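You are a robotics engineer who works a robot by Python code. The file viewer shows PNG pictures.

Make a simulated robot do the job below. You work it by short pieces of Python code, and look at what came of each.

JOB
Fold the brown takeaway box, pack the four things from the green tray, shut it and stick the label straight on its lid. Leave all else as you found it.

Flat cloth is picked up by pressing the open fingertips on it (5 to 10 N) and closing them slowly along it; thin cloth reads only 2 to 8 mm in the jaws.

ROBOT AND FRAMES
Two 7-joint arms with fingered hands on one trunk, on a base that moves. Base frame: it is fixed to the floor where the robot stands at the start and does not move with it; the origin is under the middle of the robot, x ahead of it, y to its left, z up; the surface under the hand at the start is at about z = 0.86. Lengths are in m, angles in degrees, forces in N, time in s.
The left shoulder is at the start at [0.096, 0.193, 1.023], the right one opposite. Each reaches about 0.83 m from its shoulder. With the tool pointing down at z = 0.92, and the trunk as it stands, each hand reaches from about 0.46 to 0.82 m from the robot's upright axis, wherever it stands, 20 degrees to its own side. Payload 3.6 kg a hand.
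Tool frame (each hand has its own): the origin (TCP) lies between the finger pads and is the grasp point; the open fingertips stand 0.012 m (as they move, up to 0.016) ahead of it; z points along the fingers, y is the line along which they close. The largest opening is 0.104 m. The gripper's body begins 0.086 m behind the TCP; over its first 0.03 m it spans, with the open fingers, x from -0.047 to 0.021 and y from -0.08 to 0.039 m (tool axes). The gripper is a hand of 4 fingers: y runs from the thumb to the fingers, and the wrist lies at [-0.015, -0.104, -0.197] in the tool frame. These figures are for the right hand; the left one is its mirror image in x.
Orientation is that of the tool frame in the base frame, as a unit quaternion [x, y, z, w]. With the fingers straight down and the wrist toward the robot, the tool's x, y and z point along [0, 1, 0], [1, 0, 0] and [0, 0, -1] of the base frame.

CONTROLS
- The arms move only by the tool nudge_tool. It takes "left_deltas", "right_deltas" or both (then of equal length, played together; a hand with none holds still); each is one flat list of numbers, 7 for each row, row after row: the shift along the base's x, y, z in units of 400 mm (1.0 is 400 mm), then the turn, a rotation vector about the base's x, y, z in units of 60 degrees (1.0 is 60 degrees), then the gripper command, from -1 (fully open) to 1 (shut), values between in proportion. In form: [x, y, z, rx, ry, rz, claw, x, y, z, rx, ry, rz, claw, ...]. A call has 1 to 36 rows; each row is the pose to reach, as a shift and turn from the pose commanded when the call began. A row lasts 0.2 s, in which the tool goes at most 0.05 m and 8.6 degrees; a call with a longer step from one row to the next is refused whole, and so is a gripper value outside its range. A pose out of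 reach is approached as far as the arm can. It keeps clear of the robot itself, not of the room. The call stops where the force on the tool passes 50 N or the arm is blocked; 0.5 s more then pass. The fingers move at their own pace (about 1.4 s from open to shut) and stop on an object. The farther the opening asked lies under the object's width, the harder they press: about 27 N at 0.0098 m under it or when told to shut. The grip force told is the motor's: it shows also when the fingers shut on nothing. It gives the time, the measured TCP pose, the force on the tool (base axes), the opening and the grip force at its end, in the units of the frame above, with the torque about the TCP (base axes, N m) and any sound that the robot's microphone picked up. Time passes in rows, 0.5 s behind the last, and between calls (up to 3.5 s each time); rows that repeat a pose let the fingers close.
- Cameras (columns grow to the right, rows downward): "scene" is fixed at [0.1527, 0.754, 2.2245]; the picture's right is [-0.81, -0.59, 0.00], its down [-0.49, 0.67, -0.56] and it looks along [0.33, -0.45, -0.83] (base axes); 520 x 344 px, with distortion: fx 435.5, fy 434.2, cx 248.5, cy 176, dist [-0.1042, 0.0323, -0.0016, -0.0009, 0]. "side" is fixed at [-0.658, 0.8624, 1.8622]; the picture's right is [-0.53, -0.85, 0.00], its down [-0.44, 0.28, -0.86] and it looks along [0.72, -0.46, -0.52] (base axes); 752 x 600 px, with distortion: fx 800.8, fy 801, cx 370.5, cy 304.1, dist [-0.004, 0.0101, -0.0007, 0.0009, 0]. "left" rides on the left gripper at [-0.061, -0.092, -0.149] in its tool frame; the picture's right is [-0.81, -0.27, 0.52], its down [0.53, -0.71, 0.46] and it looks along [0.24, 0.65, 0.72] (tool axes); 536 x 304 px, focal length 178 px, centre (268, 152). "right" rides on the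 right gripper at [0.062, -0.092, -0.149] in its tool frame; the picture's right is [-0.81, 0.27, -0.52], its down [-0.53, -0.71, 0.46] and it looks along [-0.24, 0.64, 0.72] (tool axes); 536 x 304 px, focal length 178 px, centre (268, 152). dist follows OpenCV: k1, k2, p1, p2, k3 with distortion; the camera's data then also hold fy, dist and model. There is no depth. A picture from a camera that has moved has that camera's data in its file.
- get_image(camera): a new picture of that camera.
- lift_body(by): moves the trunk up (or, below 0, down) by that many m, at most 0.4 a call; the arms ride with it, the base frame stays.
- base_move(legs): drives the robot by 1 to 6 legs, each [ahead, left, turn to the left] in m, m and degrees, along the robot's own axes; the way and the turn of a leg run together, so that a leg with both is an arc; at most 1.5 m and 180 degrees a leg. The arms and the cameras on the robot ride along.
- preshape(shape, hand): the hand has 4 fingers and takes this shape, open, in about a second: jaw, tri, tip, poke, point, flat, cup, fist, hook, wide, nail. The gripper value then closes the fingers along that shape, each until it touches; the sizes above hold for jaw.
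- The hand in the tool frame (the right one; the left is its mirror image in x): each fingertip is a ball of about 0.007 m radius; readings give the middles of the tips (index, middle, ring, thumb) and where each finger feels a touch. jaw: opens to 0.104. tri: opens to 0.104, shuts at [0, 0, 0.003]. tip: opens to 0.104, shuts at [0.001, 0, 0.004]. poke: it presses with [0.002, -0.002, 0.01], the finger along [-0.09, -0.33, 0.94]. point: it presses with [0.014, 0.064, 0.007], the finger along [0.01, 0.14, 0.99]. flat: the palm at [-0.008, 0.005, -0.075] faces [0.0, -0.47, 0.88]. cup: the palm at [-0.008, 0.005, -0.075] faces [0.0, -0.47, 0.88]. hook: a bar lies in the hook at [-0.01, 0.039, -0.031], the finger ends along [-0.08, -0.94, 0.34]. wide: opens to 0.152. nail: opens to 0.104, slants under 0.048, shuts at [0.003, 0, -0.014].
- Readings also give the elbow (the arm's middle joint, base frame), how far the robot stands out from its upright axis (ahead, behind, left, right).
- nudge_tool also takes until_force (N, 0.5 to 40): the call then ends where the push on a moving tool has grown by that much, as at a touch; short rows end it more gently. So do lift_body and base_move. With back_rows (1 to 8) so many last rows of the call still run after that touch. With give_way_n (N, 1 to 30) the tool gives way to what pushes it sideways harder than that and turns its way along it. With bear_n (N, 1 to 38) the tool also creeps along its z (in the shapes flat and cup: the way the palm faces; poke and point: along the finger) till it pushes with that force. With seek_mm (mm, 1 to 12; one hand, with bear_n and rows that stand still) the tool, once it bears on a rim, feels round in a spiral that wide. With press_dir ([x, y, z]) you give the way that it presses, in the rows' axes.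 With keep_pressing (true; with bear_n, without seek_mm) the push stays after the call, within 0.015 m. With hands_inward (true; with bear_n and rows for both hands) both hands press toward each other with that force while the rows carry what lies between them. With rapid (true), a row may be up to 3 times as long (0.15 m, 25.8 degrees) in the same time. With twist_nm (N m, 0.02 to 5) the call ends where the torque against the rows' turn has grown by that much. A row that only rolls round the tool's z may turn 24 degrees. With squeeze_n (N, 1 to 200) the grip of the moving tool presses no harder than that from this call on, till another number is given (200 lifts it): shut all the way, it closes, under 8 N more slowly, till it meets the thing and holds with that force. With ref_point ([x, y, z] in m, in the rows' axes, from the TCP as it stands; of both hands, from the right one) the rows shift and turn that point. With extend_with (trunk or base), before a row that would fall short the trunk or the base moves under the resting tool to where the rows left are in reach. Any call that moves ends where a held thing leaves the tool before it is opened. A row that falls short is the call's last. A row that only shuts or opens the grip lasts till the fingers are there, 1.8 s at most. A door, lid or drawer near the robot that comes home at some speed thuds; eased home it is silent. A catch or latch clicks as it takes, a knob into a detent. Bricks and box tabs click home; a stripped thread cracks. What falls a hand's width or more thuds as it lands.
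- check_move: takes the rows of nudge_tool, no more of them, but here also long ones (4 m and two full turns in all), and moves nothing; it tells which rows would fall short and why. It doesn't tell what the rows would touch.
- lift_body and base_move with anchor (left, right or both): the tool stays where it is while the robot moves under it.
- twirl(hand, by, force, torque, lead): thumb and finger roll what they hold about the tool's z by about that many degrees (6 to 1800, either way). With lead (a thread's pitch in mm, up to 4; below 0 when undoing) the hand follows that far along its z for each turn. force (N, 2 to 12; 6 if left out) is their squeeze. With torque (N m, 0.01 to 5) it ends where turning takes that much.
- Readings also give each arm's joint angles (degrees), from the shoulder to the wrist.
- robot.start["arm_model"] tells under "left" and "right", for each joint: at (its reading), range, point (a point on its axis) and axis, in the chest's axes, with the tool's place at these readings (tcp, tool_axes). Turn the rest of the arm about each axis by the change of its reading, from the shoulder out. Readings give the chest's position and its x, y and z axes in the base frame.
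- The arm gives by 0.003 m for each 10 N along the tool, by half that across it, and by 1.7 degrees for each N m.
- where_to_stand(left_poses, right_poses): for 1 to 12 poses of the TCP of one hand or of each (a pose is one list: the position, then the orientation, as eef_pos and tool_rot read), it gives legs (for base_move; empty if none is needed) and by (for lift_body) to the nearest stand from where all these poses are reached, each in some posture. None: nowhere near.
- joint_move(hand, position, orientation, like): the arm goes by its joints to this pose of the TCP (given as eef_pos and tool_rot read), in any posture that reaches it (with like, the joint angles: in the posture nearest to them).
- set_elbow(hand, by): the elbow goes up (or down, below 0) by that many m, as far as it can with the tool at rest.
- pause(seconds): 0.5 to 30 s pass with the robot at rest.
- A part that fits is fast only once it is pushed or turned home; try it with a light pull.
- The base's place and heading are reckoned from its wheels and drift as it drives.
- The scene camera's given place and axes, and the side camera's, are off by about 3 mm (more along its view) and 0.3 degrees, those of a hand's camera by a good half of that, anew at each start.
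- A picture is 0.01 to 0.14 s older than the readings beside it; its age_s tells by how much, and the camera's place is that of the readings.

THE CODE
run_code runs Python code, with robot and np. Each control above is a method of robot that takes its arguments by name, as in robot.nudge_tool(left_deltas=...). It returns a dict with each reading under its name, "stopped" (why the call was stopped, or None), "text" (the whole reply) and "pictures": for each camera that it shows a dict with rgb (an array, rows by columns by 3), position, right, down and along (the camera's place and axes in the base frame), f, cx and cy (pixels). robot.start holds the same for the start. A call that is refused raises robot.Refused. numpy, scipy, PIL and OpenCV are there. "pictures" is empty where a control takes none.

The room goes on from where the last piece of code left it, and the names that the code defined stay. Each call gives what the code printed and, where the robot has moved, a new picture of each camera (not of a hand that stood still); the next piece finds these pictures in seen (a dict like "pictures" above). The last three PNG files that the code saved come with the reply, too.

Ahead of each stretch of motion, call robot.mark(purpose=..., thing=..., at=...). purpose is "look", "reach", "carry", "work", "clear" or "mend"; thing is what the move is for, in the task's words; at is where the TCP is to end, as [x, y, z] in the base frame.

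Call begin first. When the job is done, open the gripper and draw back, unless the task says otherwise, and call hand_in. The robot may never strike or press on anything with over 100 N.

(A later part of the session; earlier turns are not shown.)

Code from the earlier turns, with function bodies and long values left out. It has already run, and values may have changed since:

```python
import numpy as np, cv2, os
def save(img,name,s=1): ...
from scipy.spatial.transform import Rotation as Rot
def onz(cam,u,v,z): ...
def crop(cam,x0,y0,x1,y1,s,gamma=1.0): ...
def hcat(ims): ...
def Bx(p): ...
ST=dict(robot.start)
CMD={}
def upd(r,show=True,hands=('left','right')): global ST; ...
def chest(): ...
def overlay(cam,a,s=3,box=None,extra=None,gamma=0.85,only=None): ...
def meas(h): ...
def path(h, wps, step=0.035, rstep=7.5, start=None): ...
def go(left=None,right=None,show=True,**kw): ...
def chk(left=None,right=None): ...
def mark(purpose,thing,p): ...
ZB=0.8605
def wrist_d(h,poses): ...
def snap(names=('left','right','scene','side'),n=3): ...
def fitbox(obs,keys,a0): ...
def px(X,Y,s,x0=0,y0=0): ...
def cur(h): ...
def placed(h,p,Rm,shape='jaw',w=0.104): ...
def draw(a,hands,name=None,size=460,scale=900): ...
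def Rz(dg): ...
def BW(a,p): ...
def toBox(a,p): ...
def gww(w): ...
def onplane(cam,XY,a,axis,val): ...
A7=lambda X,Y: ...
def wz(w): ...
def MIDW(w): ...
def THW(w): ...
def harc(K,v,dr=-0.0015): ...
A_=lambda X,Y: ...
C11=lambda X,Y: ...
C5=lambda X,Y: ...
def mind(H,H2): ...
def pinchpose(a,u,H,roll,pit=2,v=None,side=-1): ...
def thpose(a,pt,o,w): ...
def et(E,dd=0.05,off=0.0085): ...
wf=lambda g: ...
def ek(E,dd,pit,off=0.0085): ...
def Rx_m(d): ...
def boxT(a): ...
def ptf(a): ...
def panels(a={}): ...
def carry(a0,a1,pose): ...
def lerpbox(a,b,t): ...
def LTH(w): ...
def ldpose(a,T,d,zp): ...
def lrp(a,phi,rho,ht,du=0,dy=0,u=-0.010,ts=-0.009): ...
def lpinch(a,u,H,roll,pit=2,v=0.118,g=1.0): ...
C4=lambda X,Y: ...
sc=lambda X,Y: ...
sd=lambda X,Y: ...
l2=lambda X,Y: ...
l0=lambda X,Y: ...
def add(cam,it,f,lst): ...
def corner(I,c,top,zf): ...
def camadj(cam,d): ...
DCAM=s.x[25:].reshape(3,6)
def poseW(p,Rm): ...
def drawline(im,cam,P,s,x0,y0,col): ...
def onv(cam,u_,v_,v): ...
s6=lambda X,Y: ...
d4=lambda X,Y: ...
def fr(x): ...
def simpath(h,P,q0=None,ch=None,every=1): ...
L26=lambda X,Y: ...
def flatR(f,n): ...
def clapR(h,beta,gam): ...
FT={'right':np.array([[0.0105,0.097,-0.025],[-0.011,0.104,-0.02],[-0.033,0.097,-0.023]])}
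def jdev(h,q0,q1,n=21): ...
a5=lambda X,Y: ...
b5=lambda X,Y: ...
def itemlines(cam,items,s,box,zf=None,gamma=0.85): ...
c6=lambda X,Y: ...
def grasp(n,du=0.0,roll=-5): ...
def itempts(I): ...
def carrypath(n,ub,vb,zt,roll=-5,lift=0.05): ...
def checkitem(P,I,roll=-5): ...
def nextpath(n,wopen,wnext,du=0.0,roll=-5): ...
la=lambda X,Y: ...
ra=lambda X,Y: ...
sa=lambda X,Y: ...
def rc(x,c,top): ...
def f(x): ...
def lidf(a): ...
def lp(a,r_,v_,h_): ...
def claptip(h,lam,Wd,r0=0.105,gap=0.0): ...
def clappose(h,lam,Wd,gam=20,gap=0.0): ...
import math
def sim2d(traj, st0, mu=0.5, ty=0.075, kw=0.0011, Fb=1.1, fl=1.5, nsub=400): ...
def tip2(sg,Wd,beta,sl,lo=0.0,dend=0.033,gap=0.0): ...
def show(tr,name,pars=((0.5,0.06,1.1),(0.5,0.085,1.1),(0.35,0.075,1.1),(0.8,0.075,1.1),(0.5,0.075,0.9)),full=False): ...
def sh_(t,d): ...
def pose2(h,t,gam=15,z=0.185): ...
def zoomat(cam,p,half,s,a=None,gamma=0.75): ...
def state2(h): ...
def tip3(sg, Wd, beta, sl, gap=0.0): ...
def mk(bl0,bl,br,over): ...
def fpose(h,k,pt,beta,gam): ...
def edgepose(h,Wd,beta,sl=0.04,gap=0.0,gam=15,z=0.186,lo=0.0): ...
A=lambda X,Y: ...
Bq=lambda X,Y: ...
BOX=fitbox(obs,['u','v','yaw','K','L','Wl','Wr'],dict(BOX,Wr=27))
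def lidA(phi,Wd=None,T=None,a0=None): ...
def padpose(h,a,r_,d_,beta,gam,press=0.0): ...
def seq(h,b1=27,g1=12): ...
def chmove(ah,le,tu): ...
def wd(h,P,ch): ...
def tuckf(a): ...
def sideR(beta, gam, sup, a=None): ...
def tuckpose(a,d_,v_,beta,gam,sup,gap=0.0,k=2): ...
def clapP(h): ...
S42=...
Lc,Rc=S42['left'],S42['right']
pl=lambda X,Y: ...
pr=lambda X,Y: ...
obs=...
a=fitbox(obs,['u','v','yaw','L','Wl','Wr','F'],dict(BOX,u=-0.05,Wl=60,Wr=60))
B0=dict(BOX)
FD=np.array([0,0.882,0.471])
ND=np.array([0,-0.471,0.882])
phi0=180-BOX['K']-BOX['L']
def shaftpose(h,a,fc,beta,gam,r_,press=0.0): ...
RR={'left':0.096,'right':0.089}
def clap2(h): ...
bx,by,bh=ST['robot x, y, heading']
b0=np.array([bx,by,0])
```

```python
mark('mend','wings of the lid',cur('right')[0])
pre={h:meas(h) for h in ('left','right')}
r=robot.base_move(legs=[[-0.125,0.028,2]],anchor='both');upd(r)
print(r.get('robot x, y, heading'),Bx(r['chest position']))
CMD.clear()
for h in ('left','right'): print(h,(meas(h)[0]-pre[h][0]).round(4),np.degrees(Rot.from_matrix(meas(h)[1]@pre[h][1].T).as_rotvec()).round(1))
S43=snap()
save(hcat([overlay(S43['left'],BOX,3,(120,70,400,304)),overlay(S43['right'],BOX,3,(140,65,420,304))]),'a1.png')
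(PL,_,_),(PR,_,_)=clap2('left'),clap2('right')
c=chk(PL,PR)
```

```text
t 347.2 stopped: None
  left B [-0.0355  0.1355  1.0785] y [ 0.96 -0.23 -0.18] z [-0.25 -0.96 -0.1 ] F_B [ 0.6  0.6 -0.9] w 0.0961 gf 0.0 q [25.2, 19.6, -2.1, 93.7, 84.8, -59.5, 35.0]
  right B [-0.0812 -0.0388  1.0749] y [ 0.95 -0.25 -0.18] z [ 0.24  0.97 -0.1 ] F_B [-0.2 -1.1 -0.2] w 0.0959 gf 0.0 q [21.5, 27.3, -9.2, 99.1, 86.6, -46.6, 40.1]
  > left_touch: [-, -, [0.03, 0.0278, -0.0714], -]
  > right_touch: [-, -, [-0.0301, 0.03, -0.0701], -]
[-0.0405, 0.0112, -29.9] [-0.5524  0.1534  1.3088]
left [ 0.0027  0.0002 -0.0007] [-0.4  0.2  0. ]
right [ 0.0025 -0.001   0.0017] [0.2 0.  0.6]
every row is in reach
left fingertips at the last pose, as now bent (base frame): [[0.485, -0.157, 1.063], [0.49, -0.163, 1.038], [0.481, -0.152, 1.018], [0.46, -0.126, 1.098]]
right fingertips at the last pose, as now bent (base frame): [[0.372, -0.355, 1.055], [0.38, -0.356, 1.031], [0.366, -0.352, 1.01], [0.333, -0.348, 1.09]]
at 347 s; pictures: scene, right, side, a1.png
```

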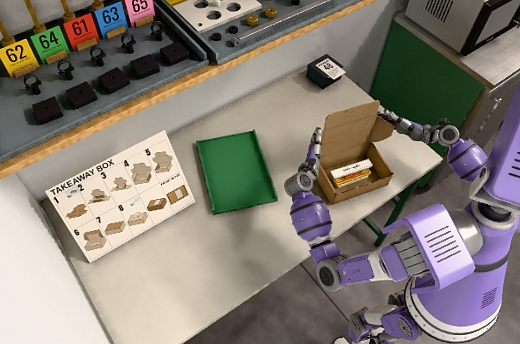

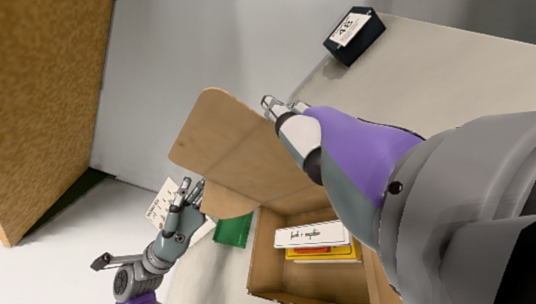

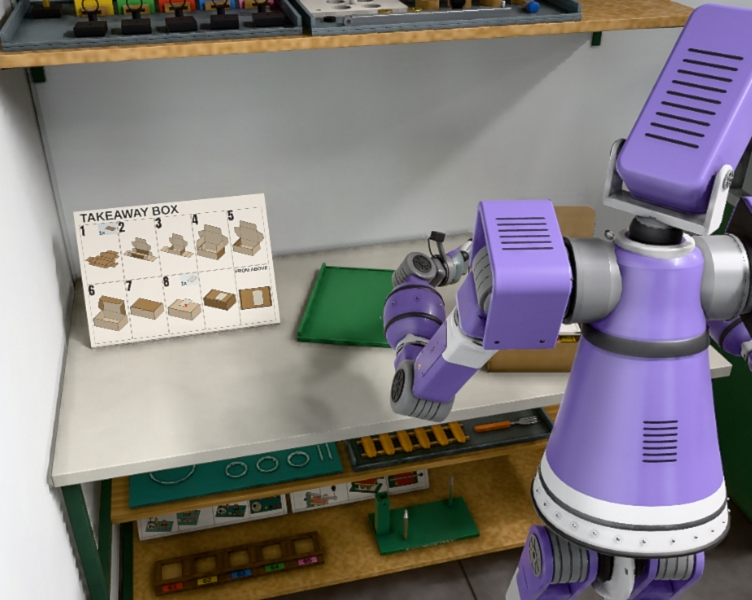

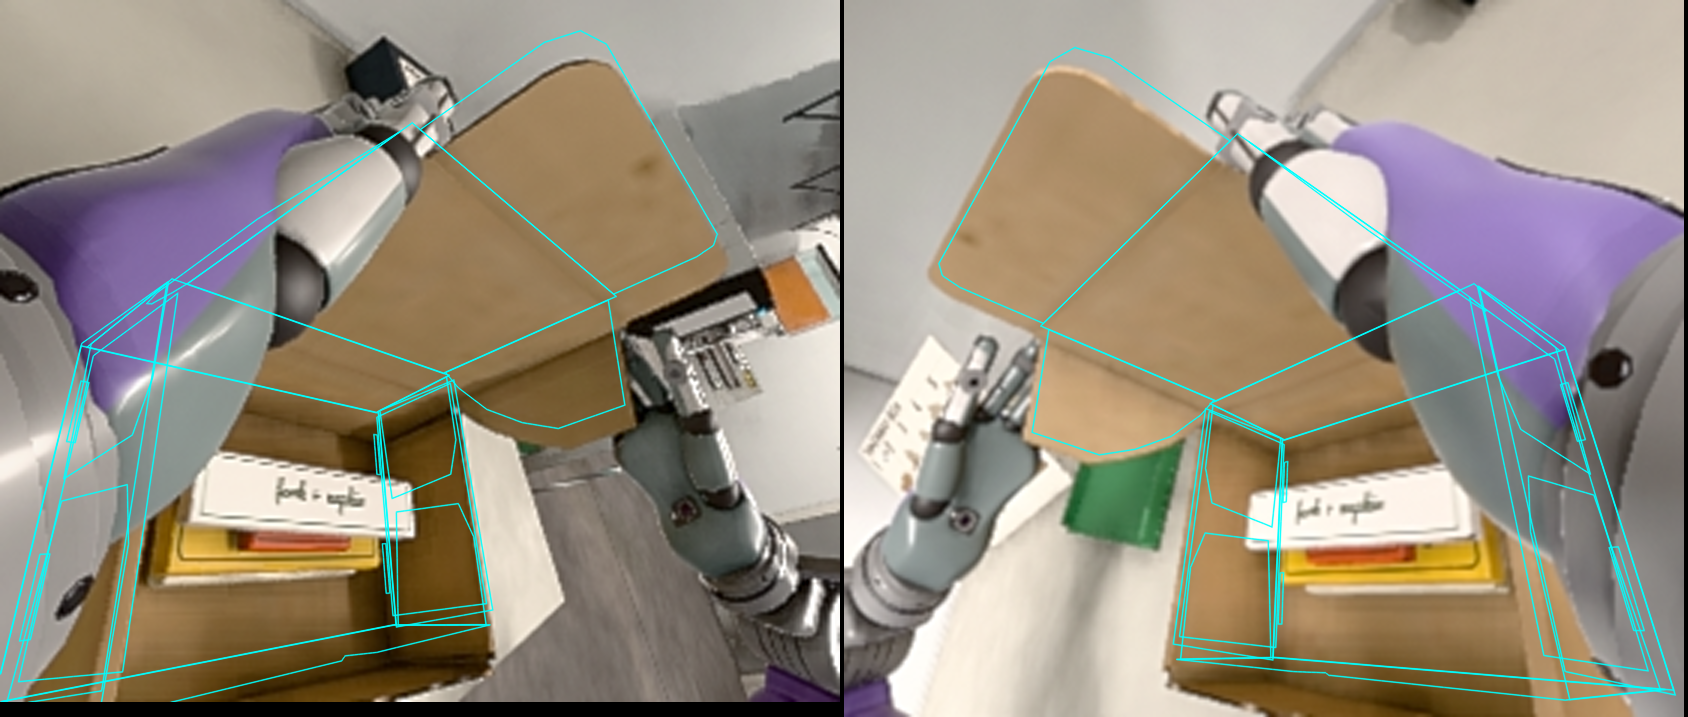

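```python
save(crop(S43['left'],120,70,380,304,5,0.7),'l.png');save(crop(S43['right'],160,65,420,304,5,0.7),'r.png')
SC=camadj(S43['scene'],DCAM[0]);save(crop(SC,290,85,430,215,8,0.7),'s.png')
```

```text
at 347 s; pictures: l.png, r.png, s.png
```

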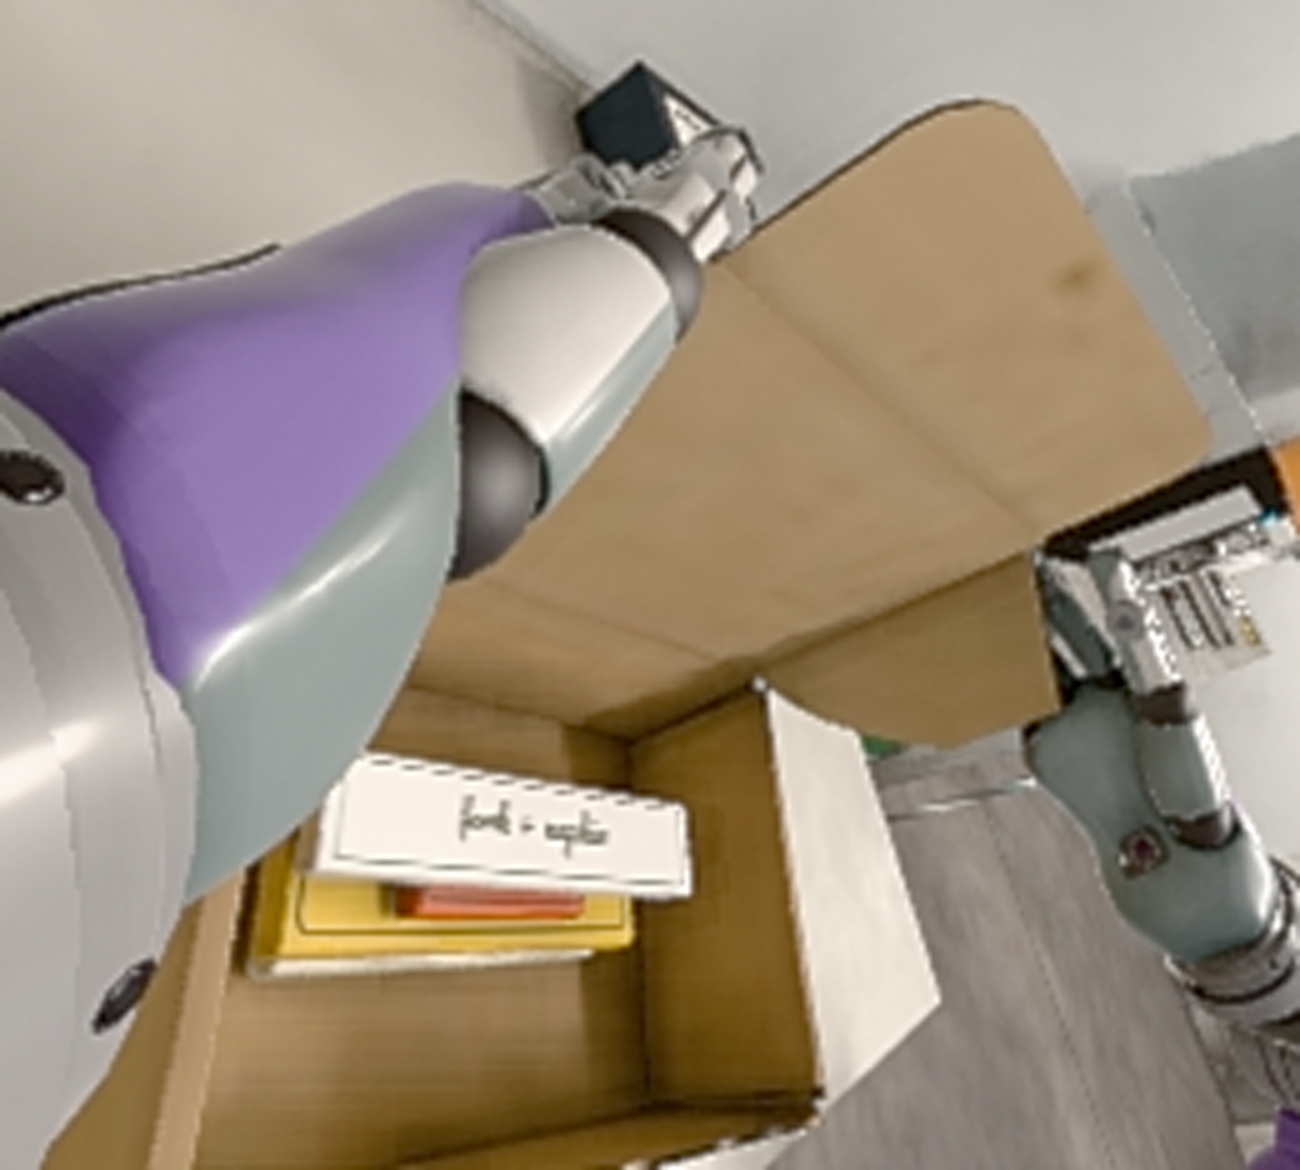

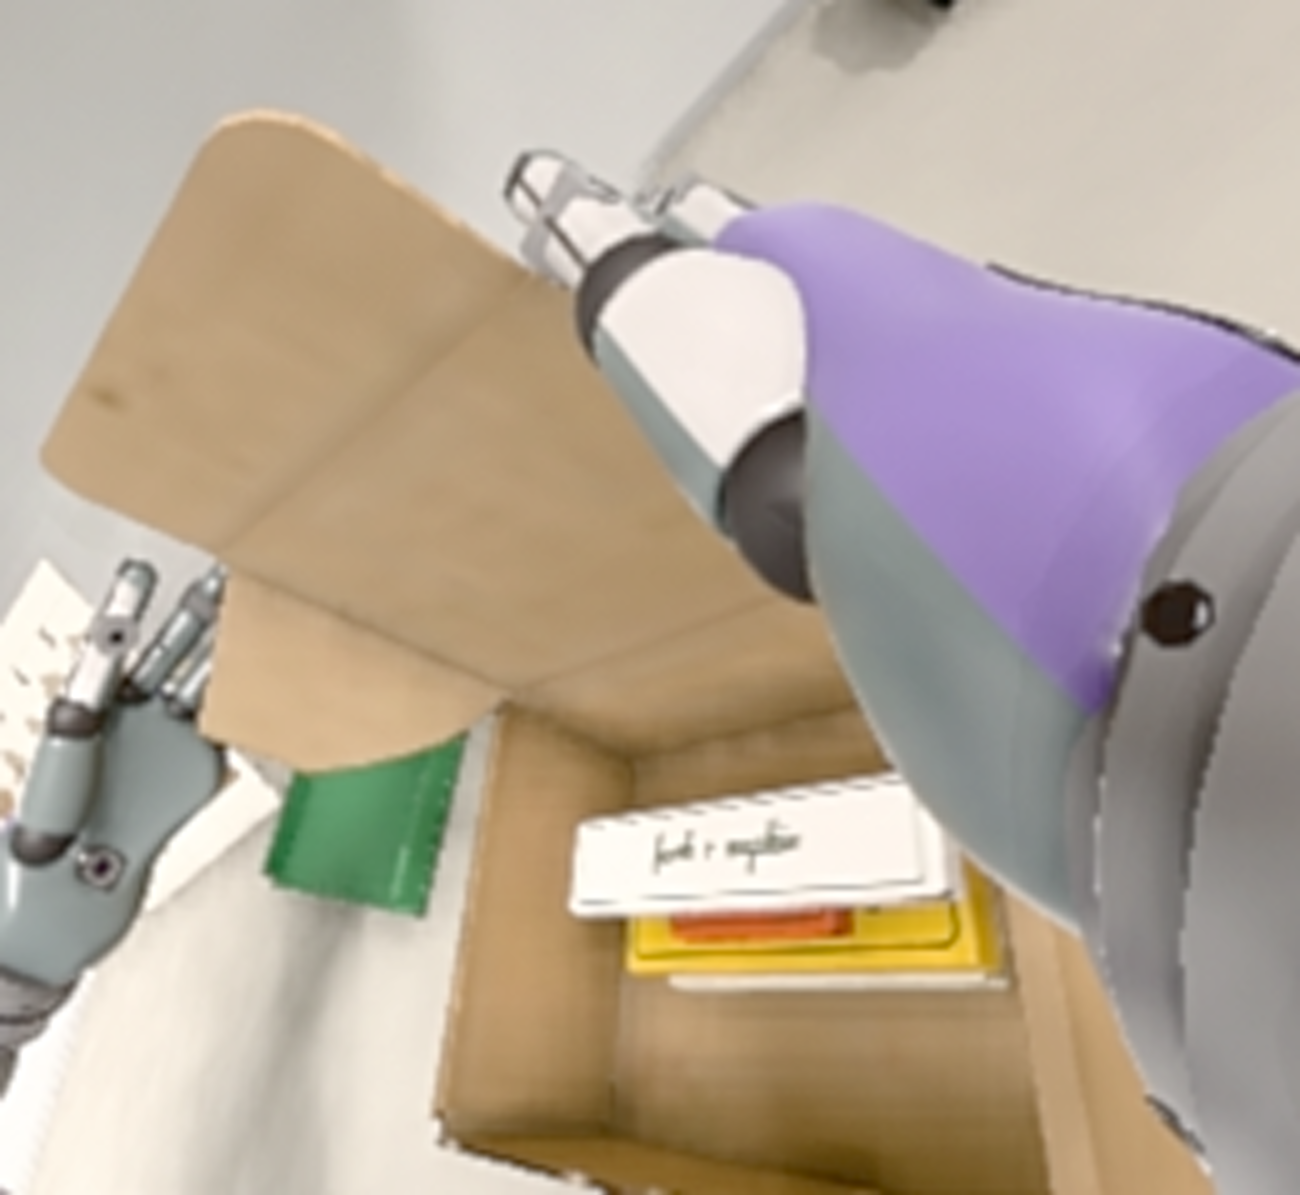

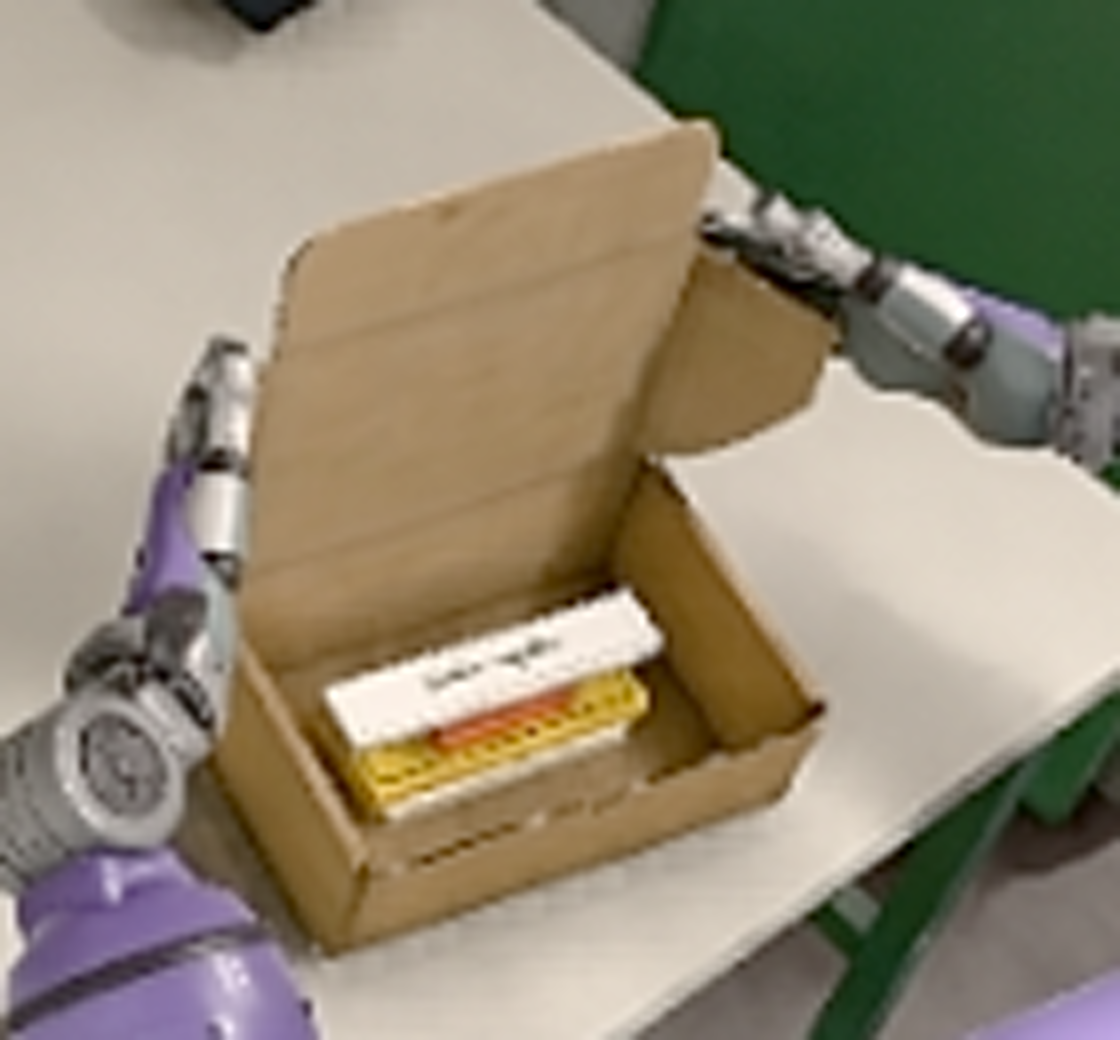

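```python
Lc,Rc=S43['left'],S43['right']
obs=[(Lc,'F',(-0.158,-0.118),pl(818,1117)),(Rc,'F',(-0.158,0.118),pr(443,1142)),(Lc,'L',(0.308,-0.107),pl(1035,540)),(Rc,'L',(0.308,0.107),pr(220,555)),
(Lc,'L',(0.158,-0.11),pl(752,670)),(Rc,'L',(0.158,0.11),pr(505,693)),(Lc,'Wr',(0.277,-0.181),pl(1058,710)),(Lc,'Wr',(0.224,-0.181),pl(950,748)),(Rc,'Wl',(0.277,0.181),pr(200,737)),(Rc,'Wl',(0.224,0.181),pr(315,775)),
(Lc,'floor',(0.0745,-0.111),pl(632,742)),(Lc,'floor',(-0.0745,-0.111),pl(648,1100)),(Rc,'floor',(0.0745,0.111),pr(633,757)),(Rc,'floor',(-0.0745,0.111),pr(612,1130))]
a=fitbox(obs,['u','v','yaw','L','Wl','Wr','F'],BOX)
B0=dict(BOX);BOX.update(a);phi0=180-BOX['K']-BOX['L']
print('shift in box frame',toBox(B0,[a['u'],a['v'],ZB]),phi0)
for h in ('left','right'):
    p,Rm=meas(h);t=p+Rm@np.array(ST[h+'_touch'][2]);o,er,ev,eh=lidf(BOX);q=t-o;print(h,'touch r,v,h',np.array([q@er,q@ev,q@eh]).round(4),'d',np.hypot(abs(q@ev)-0.11,q@eh).round(4),'W',np.degrees(np.arctan2(-q@eh,abs(q@ev)-0.11)).round(1),'f,n',np.array(ST[h+'_touch'][2])@FD,np.array(ST[h+'_touch'][2])@ND)
    print('  tips',np.array([[(p+Rm@np.array(x)-o)@e for e in (er,ev,eh)] for x in ST[h+'_fingertips']]).round(4))
print('front corners',BW(BOX,(-0.0765,0.122,0)),BW(BOX,(-0.0765,-0.122,0)))
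print('scene: corners',Bx(onz(SC,*px(335,955,8,290,85),0.86)),Bx(onz(SC,*px(780,798,8,290,85),0.86)),'edge',Bx(onz(SC,*px(610,1035,8,290,85),0.86)),Bx(onz(SC,*px(1118,655,8,290,85),0.86)))
```

```text
{'u': -0.0709, 'v': 0.0559, 'yaw': -14.433, 'L': 1.6324, 'Wl': 46.5317, 'Wr': 45.5903, 'F': 83.8541} res [ 0.3  0.3 -0.7 -0.3  1.1 -1.3  0.7  1.3 -1.  -0.4  2.4  0.3  0.8 -0.2  0.   0.2  0.6 -0.2  0.   0.2 -2.1 -1.7 -1.7  1.3  2.   0.5  1.6 -0. ]
shift in box frame [-0.0178  0.0028  0.    ] 92.22451060532119
left touch r,v,h [ 0.1073  0.1602 -0.0496] d 0.0706 W 44.6 f,n -0.009109800000000001 -0.0760686
  tips [[ 0.1343  0.1109  0.0237]
 [ 0.11    0.1067  0.0298]
 [ 0.09    0.1146  0.0187]
 [ 0.1692  0.1299 -0.0118]]
right touch r,v,h [ 0.1034 -0.1673 -0.0478] d 0.0746 W 39.9 f,n -0.006557099999999995 -0.07595819999999999
  tips [[ 0.1304 -0.1186  0.0235]
 [ 0.1075 -0.1151  0.0299]
 [ 0.0862 -0.1212  0.0172]
 [ 0.1663 -0.1367 -0.0125]]
front corners [-0.1146  0.1931  0.8605] [-0.1754 -0.0432  0.8605]
scene: corners [-0.1165  0.1853  0.86  ] [-0.1767 -0.0463  0.86  ] edge [-0.2217  0.1115  0.86  ] [-0.217  -0.2472  0.86  ]
at 347 s; pictures: none, as the robot has not moved
```

```python
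def shaftpose(h,a,fc,beta,gam,r_,press=0.0):
    sg=1 if h=='left' else -1;w=math.radians(a['Wl' if h=='left' else 'Wr'])
    c=lp(a,r_,sg*(0.11+0.071*math.cos(w)+0.0012-press),-0.071*math.sin(w))
    Rm=Rz(a['yaw']-BOX['yaw'])@clapR(h,beta,gam)
    pt=np.array([FT[h][1][0],0,0])+FD*fc+ND*np.interp(fc,[-0.008,0.021,0.0745],[-0.076,-0.0695,-0.061])
    return c-Rm@pt,Rm,-1
def clap2(h,Wend=72):
    r_=RR[h]
    w=[shaftpose(h,lidA(phi0,37),0.004,14,11,r_+0.022),shaftpose(h,lidA(phi0,33),0.024,0,10,r_+0.013),shaftpose(h,lidA(phi0,35),0.043,-10,10,r_+0.007)]
    P=path(h,w,step=0.014,rstep=5.2)
    for Wd in np.linspace(35,Wend,6)[1:]: P.append(shaftpose(h,lidA(phi0,Wd),0.043,-10,10,r_+0.007,press=0.001))
    return P
PL,PR=clap2('left'),clap2('right');print(len(PL),len(PR))
for h,P in (('left',PL),('right',PR)):
    print(np.array([toBox(BOX,p+Rm@FT[h][1]) for p,Rm,g in [(*cur(h),-1)]+P]).round(4))
ex={h:[shaftpose(h,lidA(phi0,Wd),0.043,-10,10,RR[h]+0.007,0.002) for Wd in (80,88)]+[padpose(h,lidA(phi0,Wd),RR[h],0.033,b,10,press=0.003) for Wd,b in ((92,-3),(95,5),(96,12))]+[padpose(h,lidA(ph,96),RR[h],0.033,15,10,0.003) for ph in (80,68,55,42)] for h in ('left','right')}
c=chk(PL+ex['left'],PR+ex['right'])
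for h,P in (('left',PL),('right',PR)): print(wrist_d(h,P+ex[h]));simpath(h,P+ex[h],every=3)
draw(lidA(phi0,88),[placed(h,*ex[h][1][:2],'flat') for h in ('left','right')],'c.png',size=600,scale=900)
```

```text
13 13
[[0.1163 0.1077 0.1904]
 [0.1176 0.1196 0.1889]
 [0.1183 0.1313 0.1873]
 [0.1184 0.1427 0.1856]
 [0.115  0.1517 0.1842]
 [0.1111 0.1604 0.1828]
 [0.1065 0.1686 0.1813]
 [0.0959 0.1732 0.18  ]
 [0.0848 0.1772 0.1787]
 [0.0776 0.1705 0.179 ]
 [0.0713 0.1639 0.1792]
 [0.0658 0.1565 0.1795]
 [0.0614 0.1485 0.1796]
 [0.058  0.14   0.1798]]
[[ 0.1156 -0.1157  0.1869]
 [ 0.1171 -0.1249  0.1842]
 [ 0.1179 -0.1339  0.1814]
 [ 0.1181 -0.1427  0.1786]
 [ 0.1148 -0.1517  0.1772]
 [ 0.1108 -0.1604  0.1758]
 [ 0.1063 -0.1686  0.1743]
 [ 0.0957 -0.1732  0.173 ]
 [ 0.0845 -0.1772  0.1717]
 [ 0.0774 -0.1705  0.172 ]
 [ 0.071  -0.1639  0.1722]
 [ 0.0656 -0.1565  0.1725]
 [ 0.0611 -0.1485  0.1726]
 [ 0.0577 -0.14    0.1728]]
every row is in reach
left fingertips at the last pose, as now bent (base frame): [[0.422, -0.117, 1.006], [0.426, -0.123, 0.981], [0.417, -0.112, 0.961], [0.395, -0.087, 1.041]]
right fingertips at the last pose, as now bent (base frame): [[0.306, -0.312, 1.0], [0.313, -0.314, 0.976], [0.3, -0.309, 0.955], [0.268, -0.3, 1.035]]
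[0.444 0.434 0.424 0.413 0.403 0.394 0.38  0.369 0.363 0.358 0.353 0.35  0.347 0.346 0.346 0.346 0.354 0.366 0.363 0.359 0.36  0.368]
0 [-0.031  0.138  1.076] [ 23.  20.  -3.  97.  82. -54.  38.] err 0.0 elbow [-0.37  0.42  1.03]
3 [-0.022  0.145  1.071] [ 16.  20.  -4. 105.  67. -40.  52.] err 0.0 elbow [-0.41  0.43  1.02]
6 [-0.025  0.147  1.065] [  9.  12.  -4. 113.  38. -34.  71.] err 0.0 elbow [-0.45  0.39  1.  ]
9 [-0.047  0.136  1.065] [  5.  11.  -9. 119.  18. -32.  88.] err 0.0 elbow [-0.47  0.39  1.  ]
12 [-0.066  0.117  1.065] [  3.  11. -13. 121.   9. -32.  95.] err 0.0 elbow [-0.48  0.39  1.  ]
15 [-0.084  0.104  1.064] [  5.  19. -18. 121.  15. -29.  97.] err 0.0 elbow [-0.47  0.43  1.01]
18 [-0.115  0.138  1.055] [ 14.  52. -34. 117.  50.  -7.  89.] err 0.0 elbow [-0.4   0.56  1.1 ]
21 [-0.158  0.149  1.006] [  5.  52. -36. 116.  50.   2.  83.] err 0.0 elbow [-0.43  0.57  1.1 ]
[0.423 0.414 0.406 0.396 0.388 0.381 0.37  0.362 0.357 0.352 0.349 0.347 0.346 0.346 0.348 0.344 0.346 0.354 0.351 0.348 0.351 0.359]
0 [-0.078 -0.041  1.072] [ 19.  26.  -9. 102.  80. -42.  45.] err 0.0 elbow [-0.52 -0.19  1.03]
3 [-0.072 -0.046  1.064] [ 12.  20.  -7. 109.  56. -34.  62.] err 0.0 elbow [-0.55 -0.15  1.01]
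6 [-0.075 -0.046  1.058] [  6.   9.  -6. 116.  24. -32.  81.] err 0.0 elbow [-0.57 -0.09  1.  ]
9 [-0.089 -0.026  1.058] [  2.   8. -12. 120.   2. -31.  99.] err 0.0 elbow [-0.59 -0.08  0.99]
12 [-0.096  0.     1.058] [  1.   8. -16. 121.  -6. -32. 105.] err 0.0 elbow [-0.59 -0.07  0.99]
15 [-0.106  0.02   1.057] [  3.  15. -20. 122.  -0. -30. 106.] err 0.0 elbow [-0.59 -0.11  1.  ]
18 [-0.148  0.005  1.049] [  6.  41. -26. 120.  34. -15.  95.] err 0.0 elbow [-0.6  -0.23  1.06]
21 [-0.187  0.015  1.001] [ -3.  40. -26. 118.  36.  -7.  87.] err 0.0 elbow [-0.64 -0.22  1.06]
at 347 s; pictures: scene, side, c.png
```

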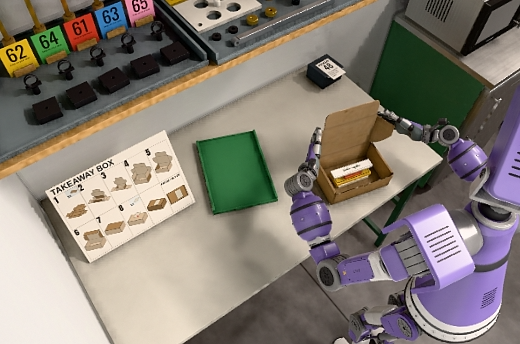

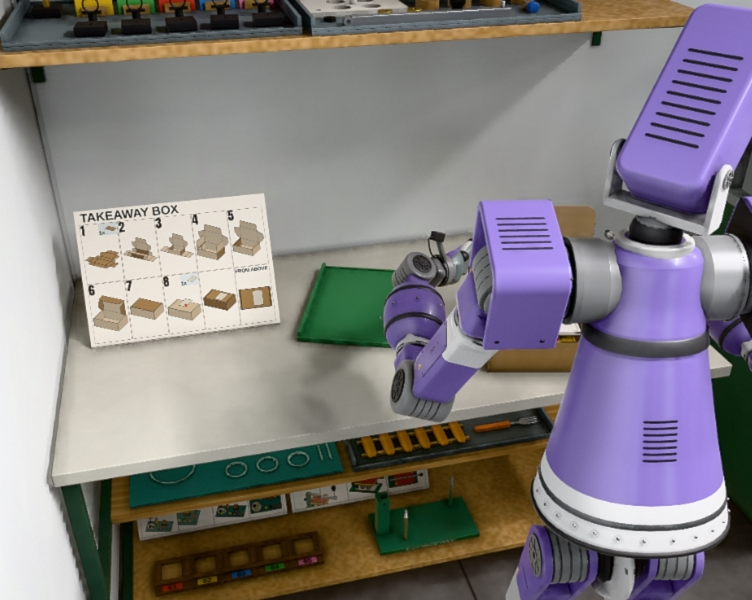

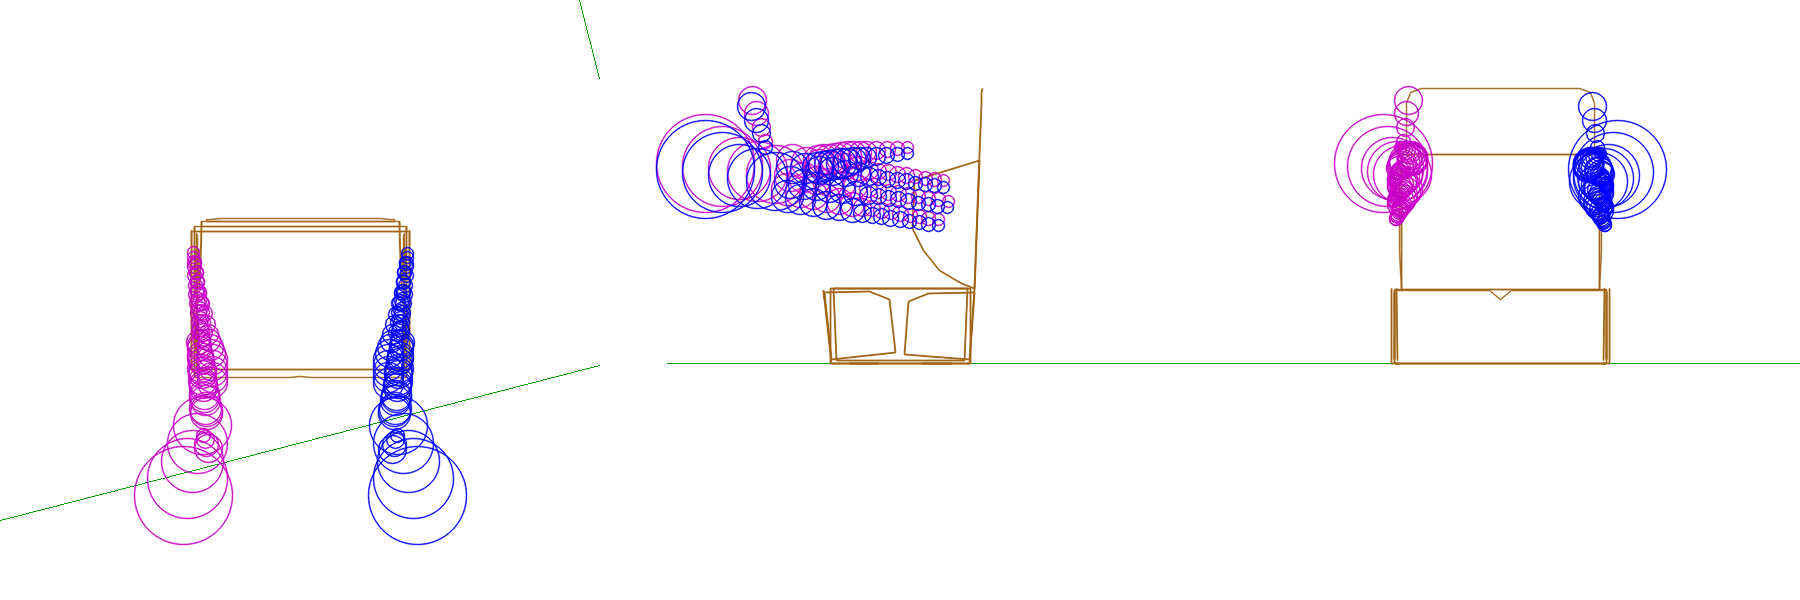

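```python
mark('work','wings of the lid',PR[-1][0])
r=go(left=PL,right=PR)
def touches(r):
    o,er,ev,eh=lidf(BOX)
    for h in ('left','right'):
        p,Rm=meas(h)
        for k,t in enumerate(r.get(h+'_touch') or []):
            if t is not None:
                t=np.array(t);q=p+Rm@t-o;print(h,k,'f %.4f n %.4f'%(t@FD,t@ND),'r,v,h',np.array([q@er,q@ev,q@eh]).round(4),'box',toBox(BOX,p+Rm@t).round(4))
        if ST[h+'_shape']=='flat': print(h,'deflection n',((np.array(ST[h+'_fingertips'])[:3]-FT[h])@ND*1000).round(1),'x',((np.array(ST[h+'_fingertips'])[:3]-FT[h])[:,0]*1000).round(1))
touches(r)
S44=snap()
a=lidA(phi0,72)
save(hcat([overlay(S44['left'],a,3,(120,40,420,304)),overlay(S44['right'],a,3,(120,40,420,304))]),'a1.png')
save(zoomat(camadj(S44['scene'],DCAM[0]),[-0.05,0.05,0.98],70,7,a),'s.png')
```

```text
t 350.4 stopped: None
  left B [-0.0667  0.1167  1.0661] y [ 0.9   0.41 -0.15] z [ 0.4  -0.91 -0.09] F_B [-1.   2.3  0.6] w 0.0961 gf 0.0 q [1.9, 3.3, -8.1, 121.2, 16.1, -34.1, 81.2]
  right B [-0.0969 -0.0005  1.0573] y [ 0.59 -0.79 -0.15] z [ 0.79  0.61 -0.08] F_B [-0.5 -0.9  0.4] w 0.0 gf 0.1 q [-0.8, -0.2, -10.7, 121.3, 3.5, -31.1, 88.7]
  > left_touch: [-, -, [0.0324, 0.0835, -0.0319], -]
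  > right_touch: [[0.0109, 0.0691, -0.0401], -, [-0.0322, 0.0727, -0.0374], -]
  > left joints allow a turn about the tool's z of: [320.0, -20.0]
  > right joints allow a turn about the tool's z of: [0.0, -310.0]
left 2 f 0.0586 n -0.0675 r,v,h [ 0.0806  0.1361 -0.0572] box [0.0279 0.1361 0.1641]
left deflection n [0.7 1.  0.9] x [-0.4  0.3 -1.5]
right 0 f 0.0421 n -0.0679 r,v,h [ 0.1168 -0.1356 -0.0671] box [ 0.0195 -0.1356  0.2006]
right 2 f 0.0465 n -0.0672 r,v,h [ 0.0735 -0.1346 -0.0683] box [ 0.0166 -0.1346  0.1574]
right deflection n [ 0.7  0.4 -0. ] x [1.1 0.8 0.3]
at 350 s; pictures: scene, right, left, side, a1.png, s.png
```

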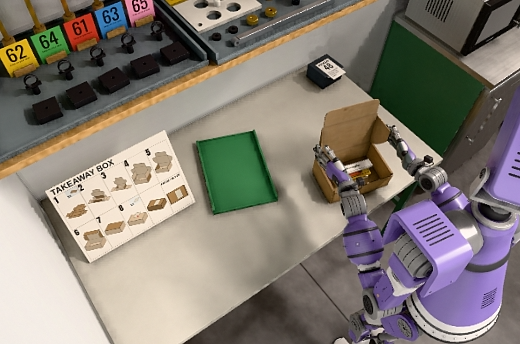

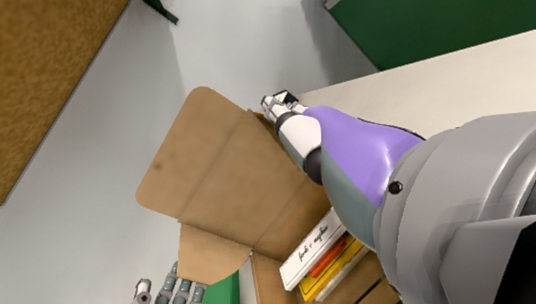

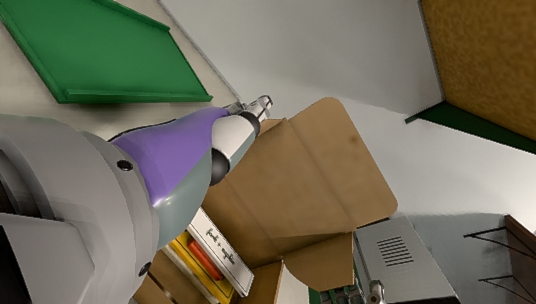

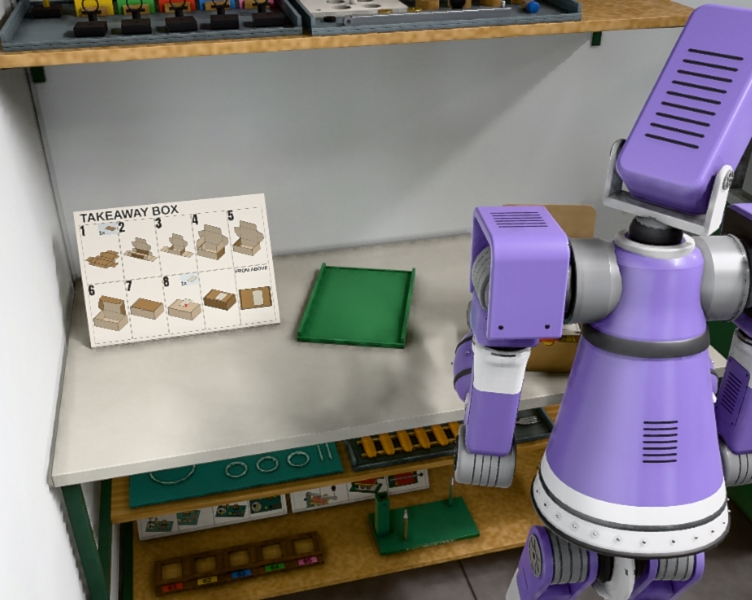

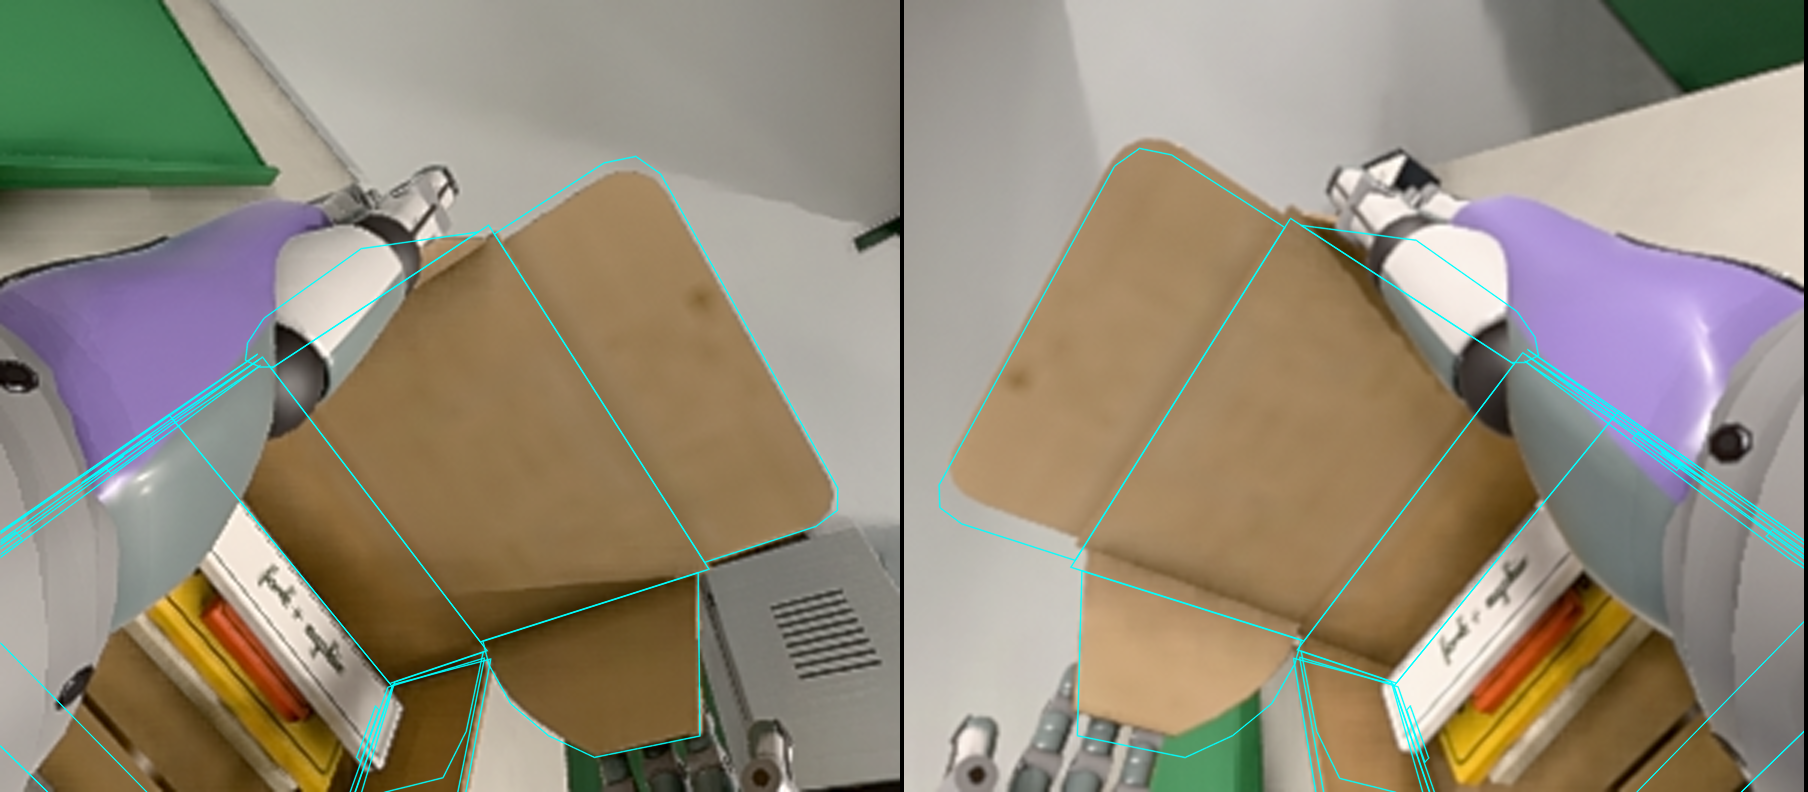

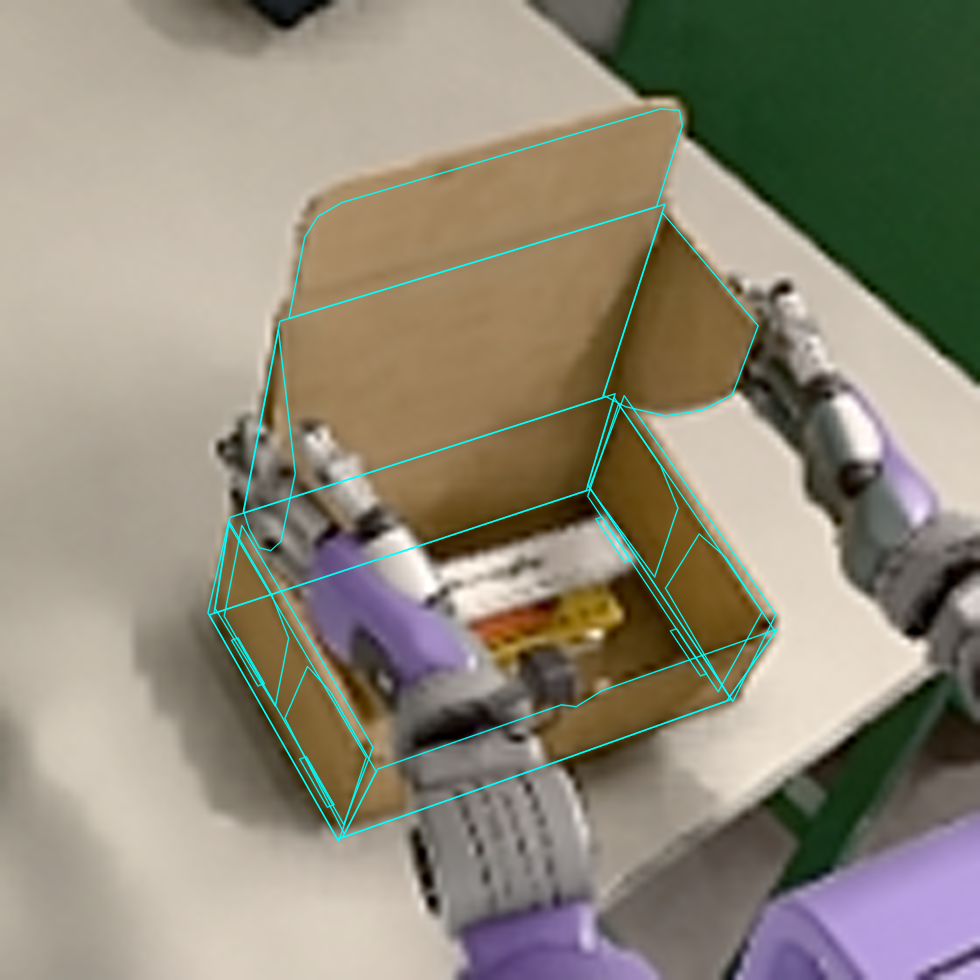

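```python
save(crop(S44['left'],200,80,420,304,5,0.7),'l.png');save(crop(S44['right'],120,70,340,304,5,0.7),'r.png')
```

```text
at 350 s; pictures: l.png, r.png
```

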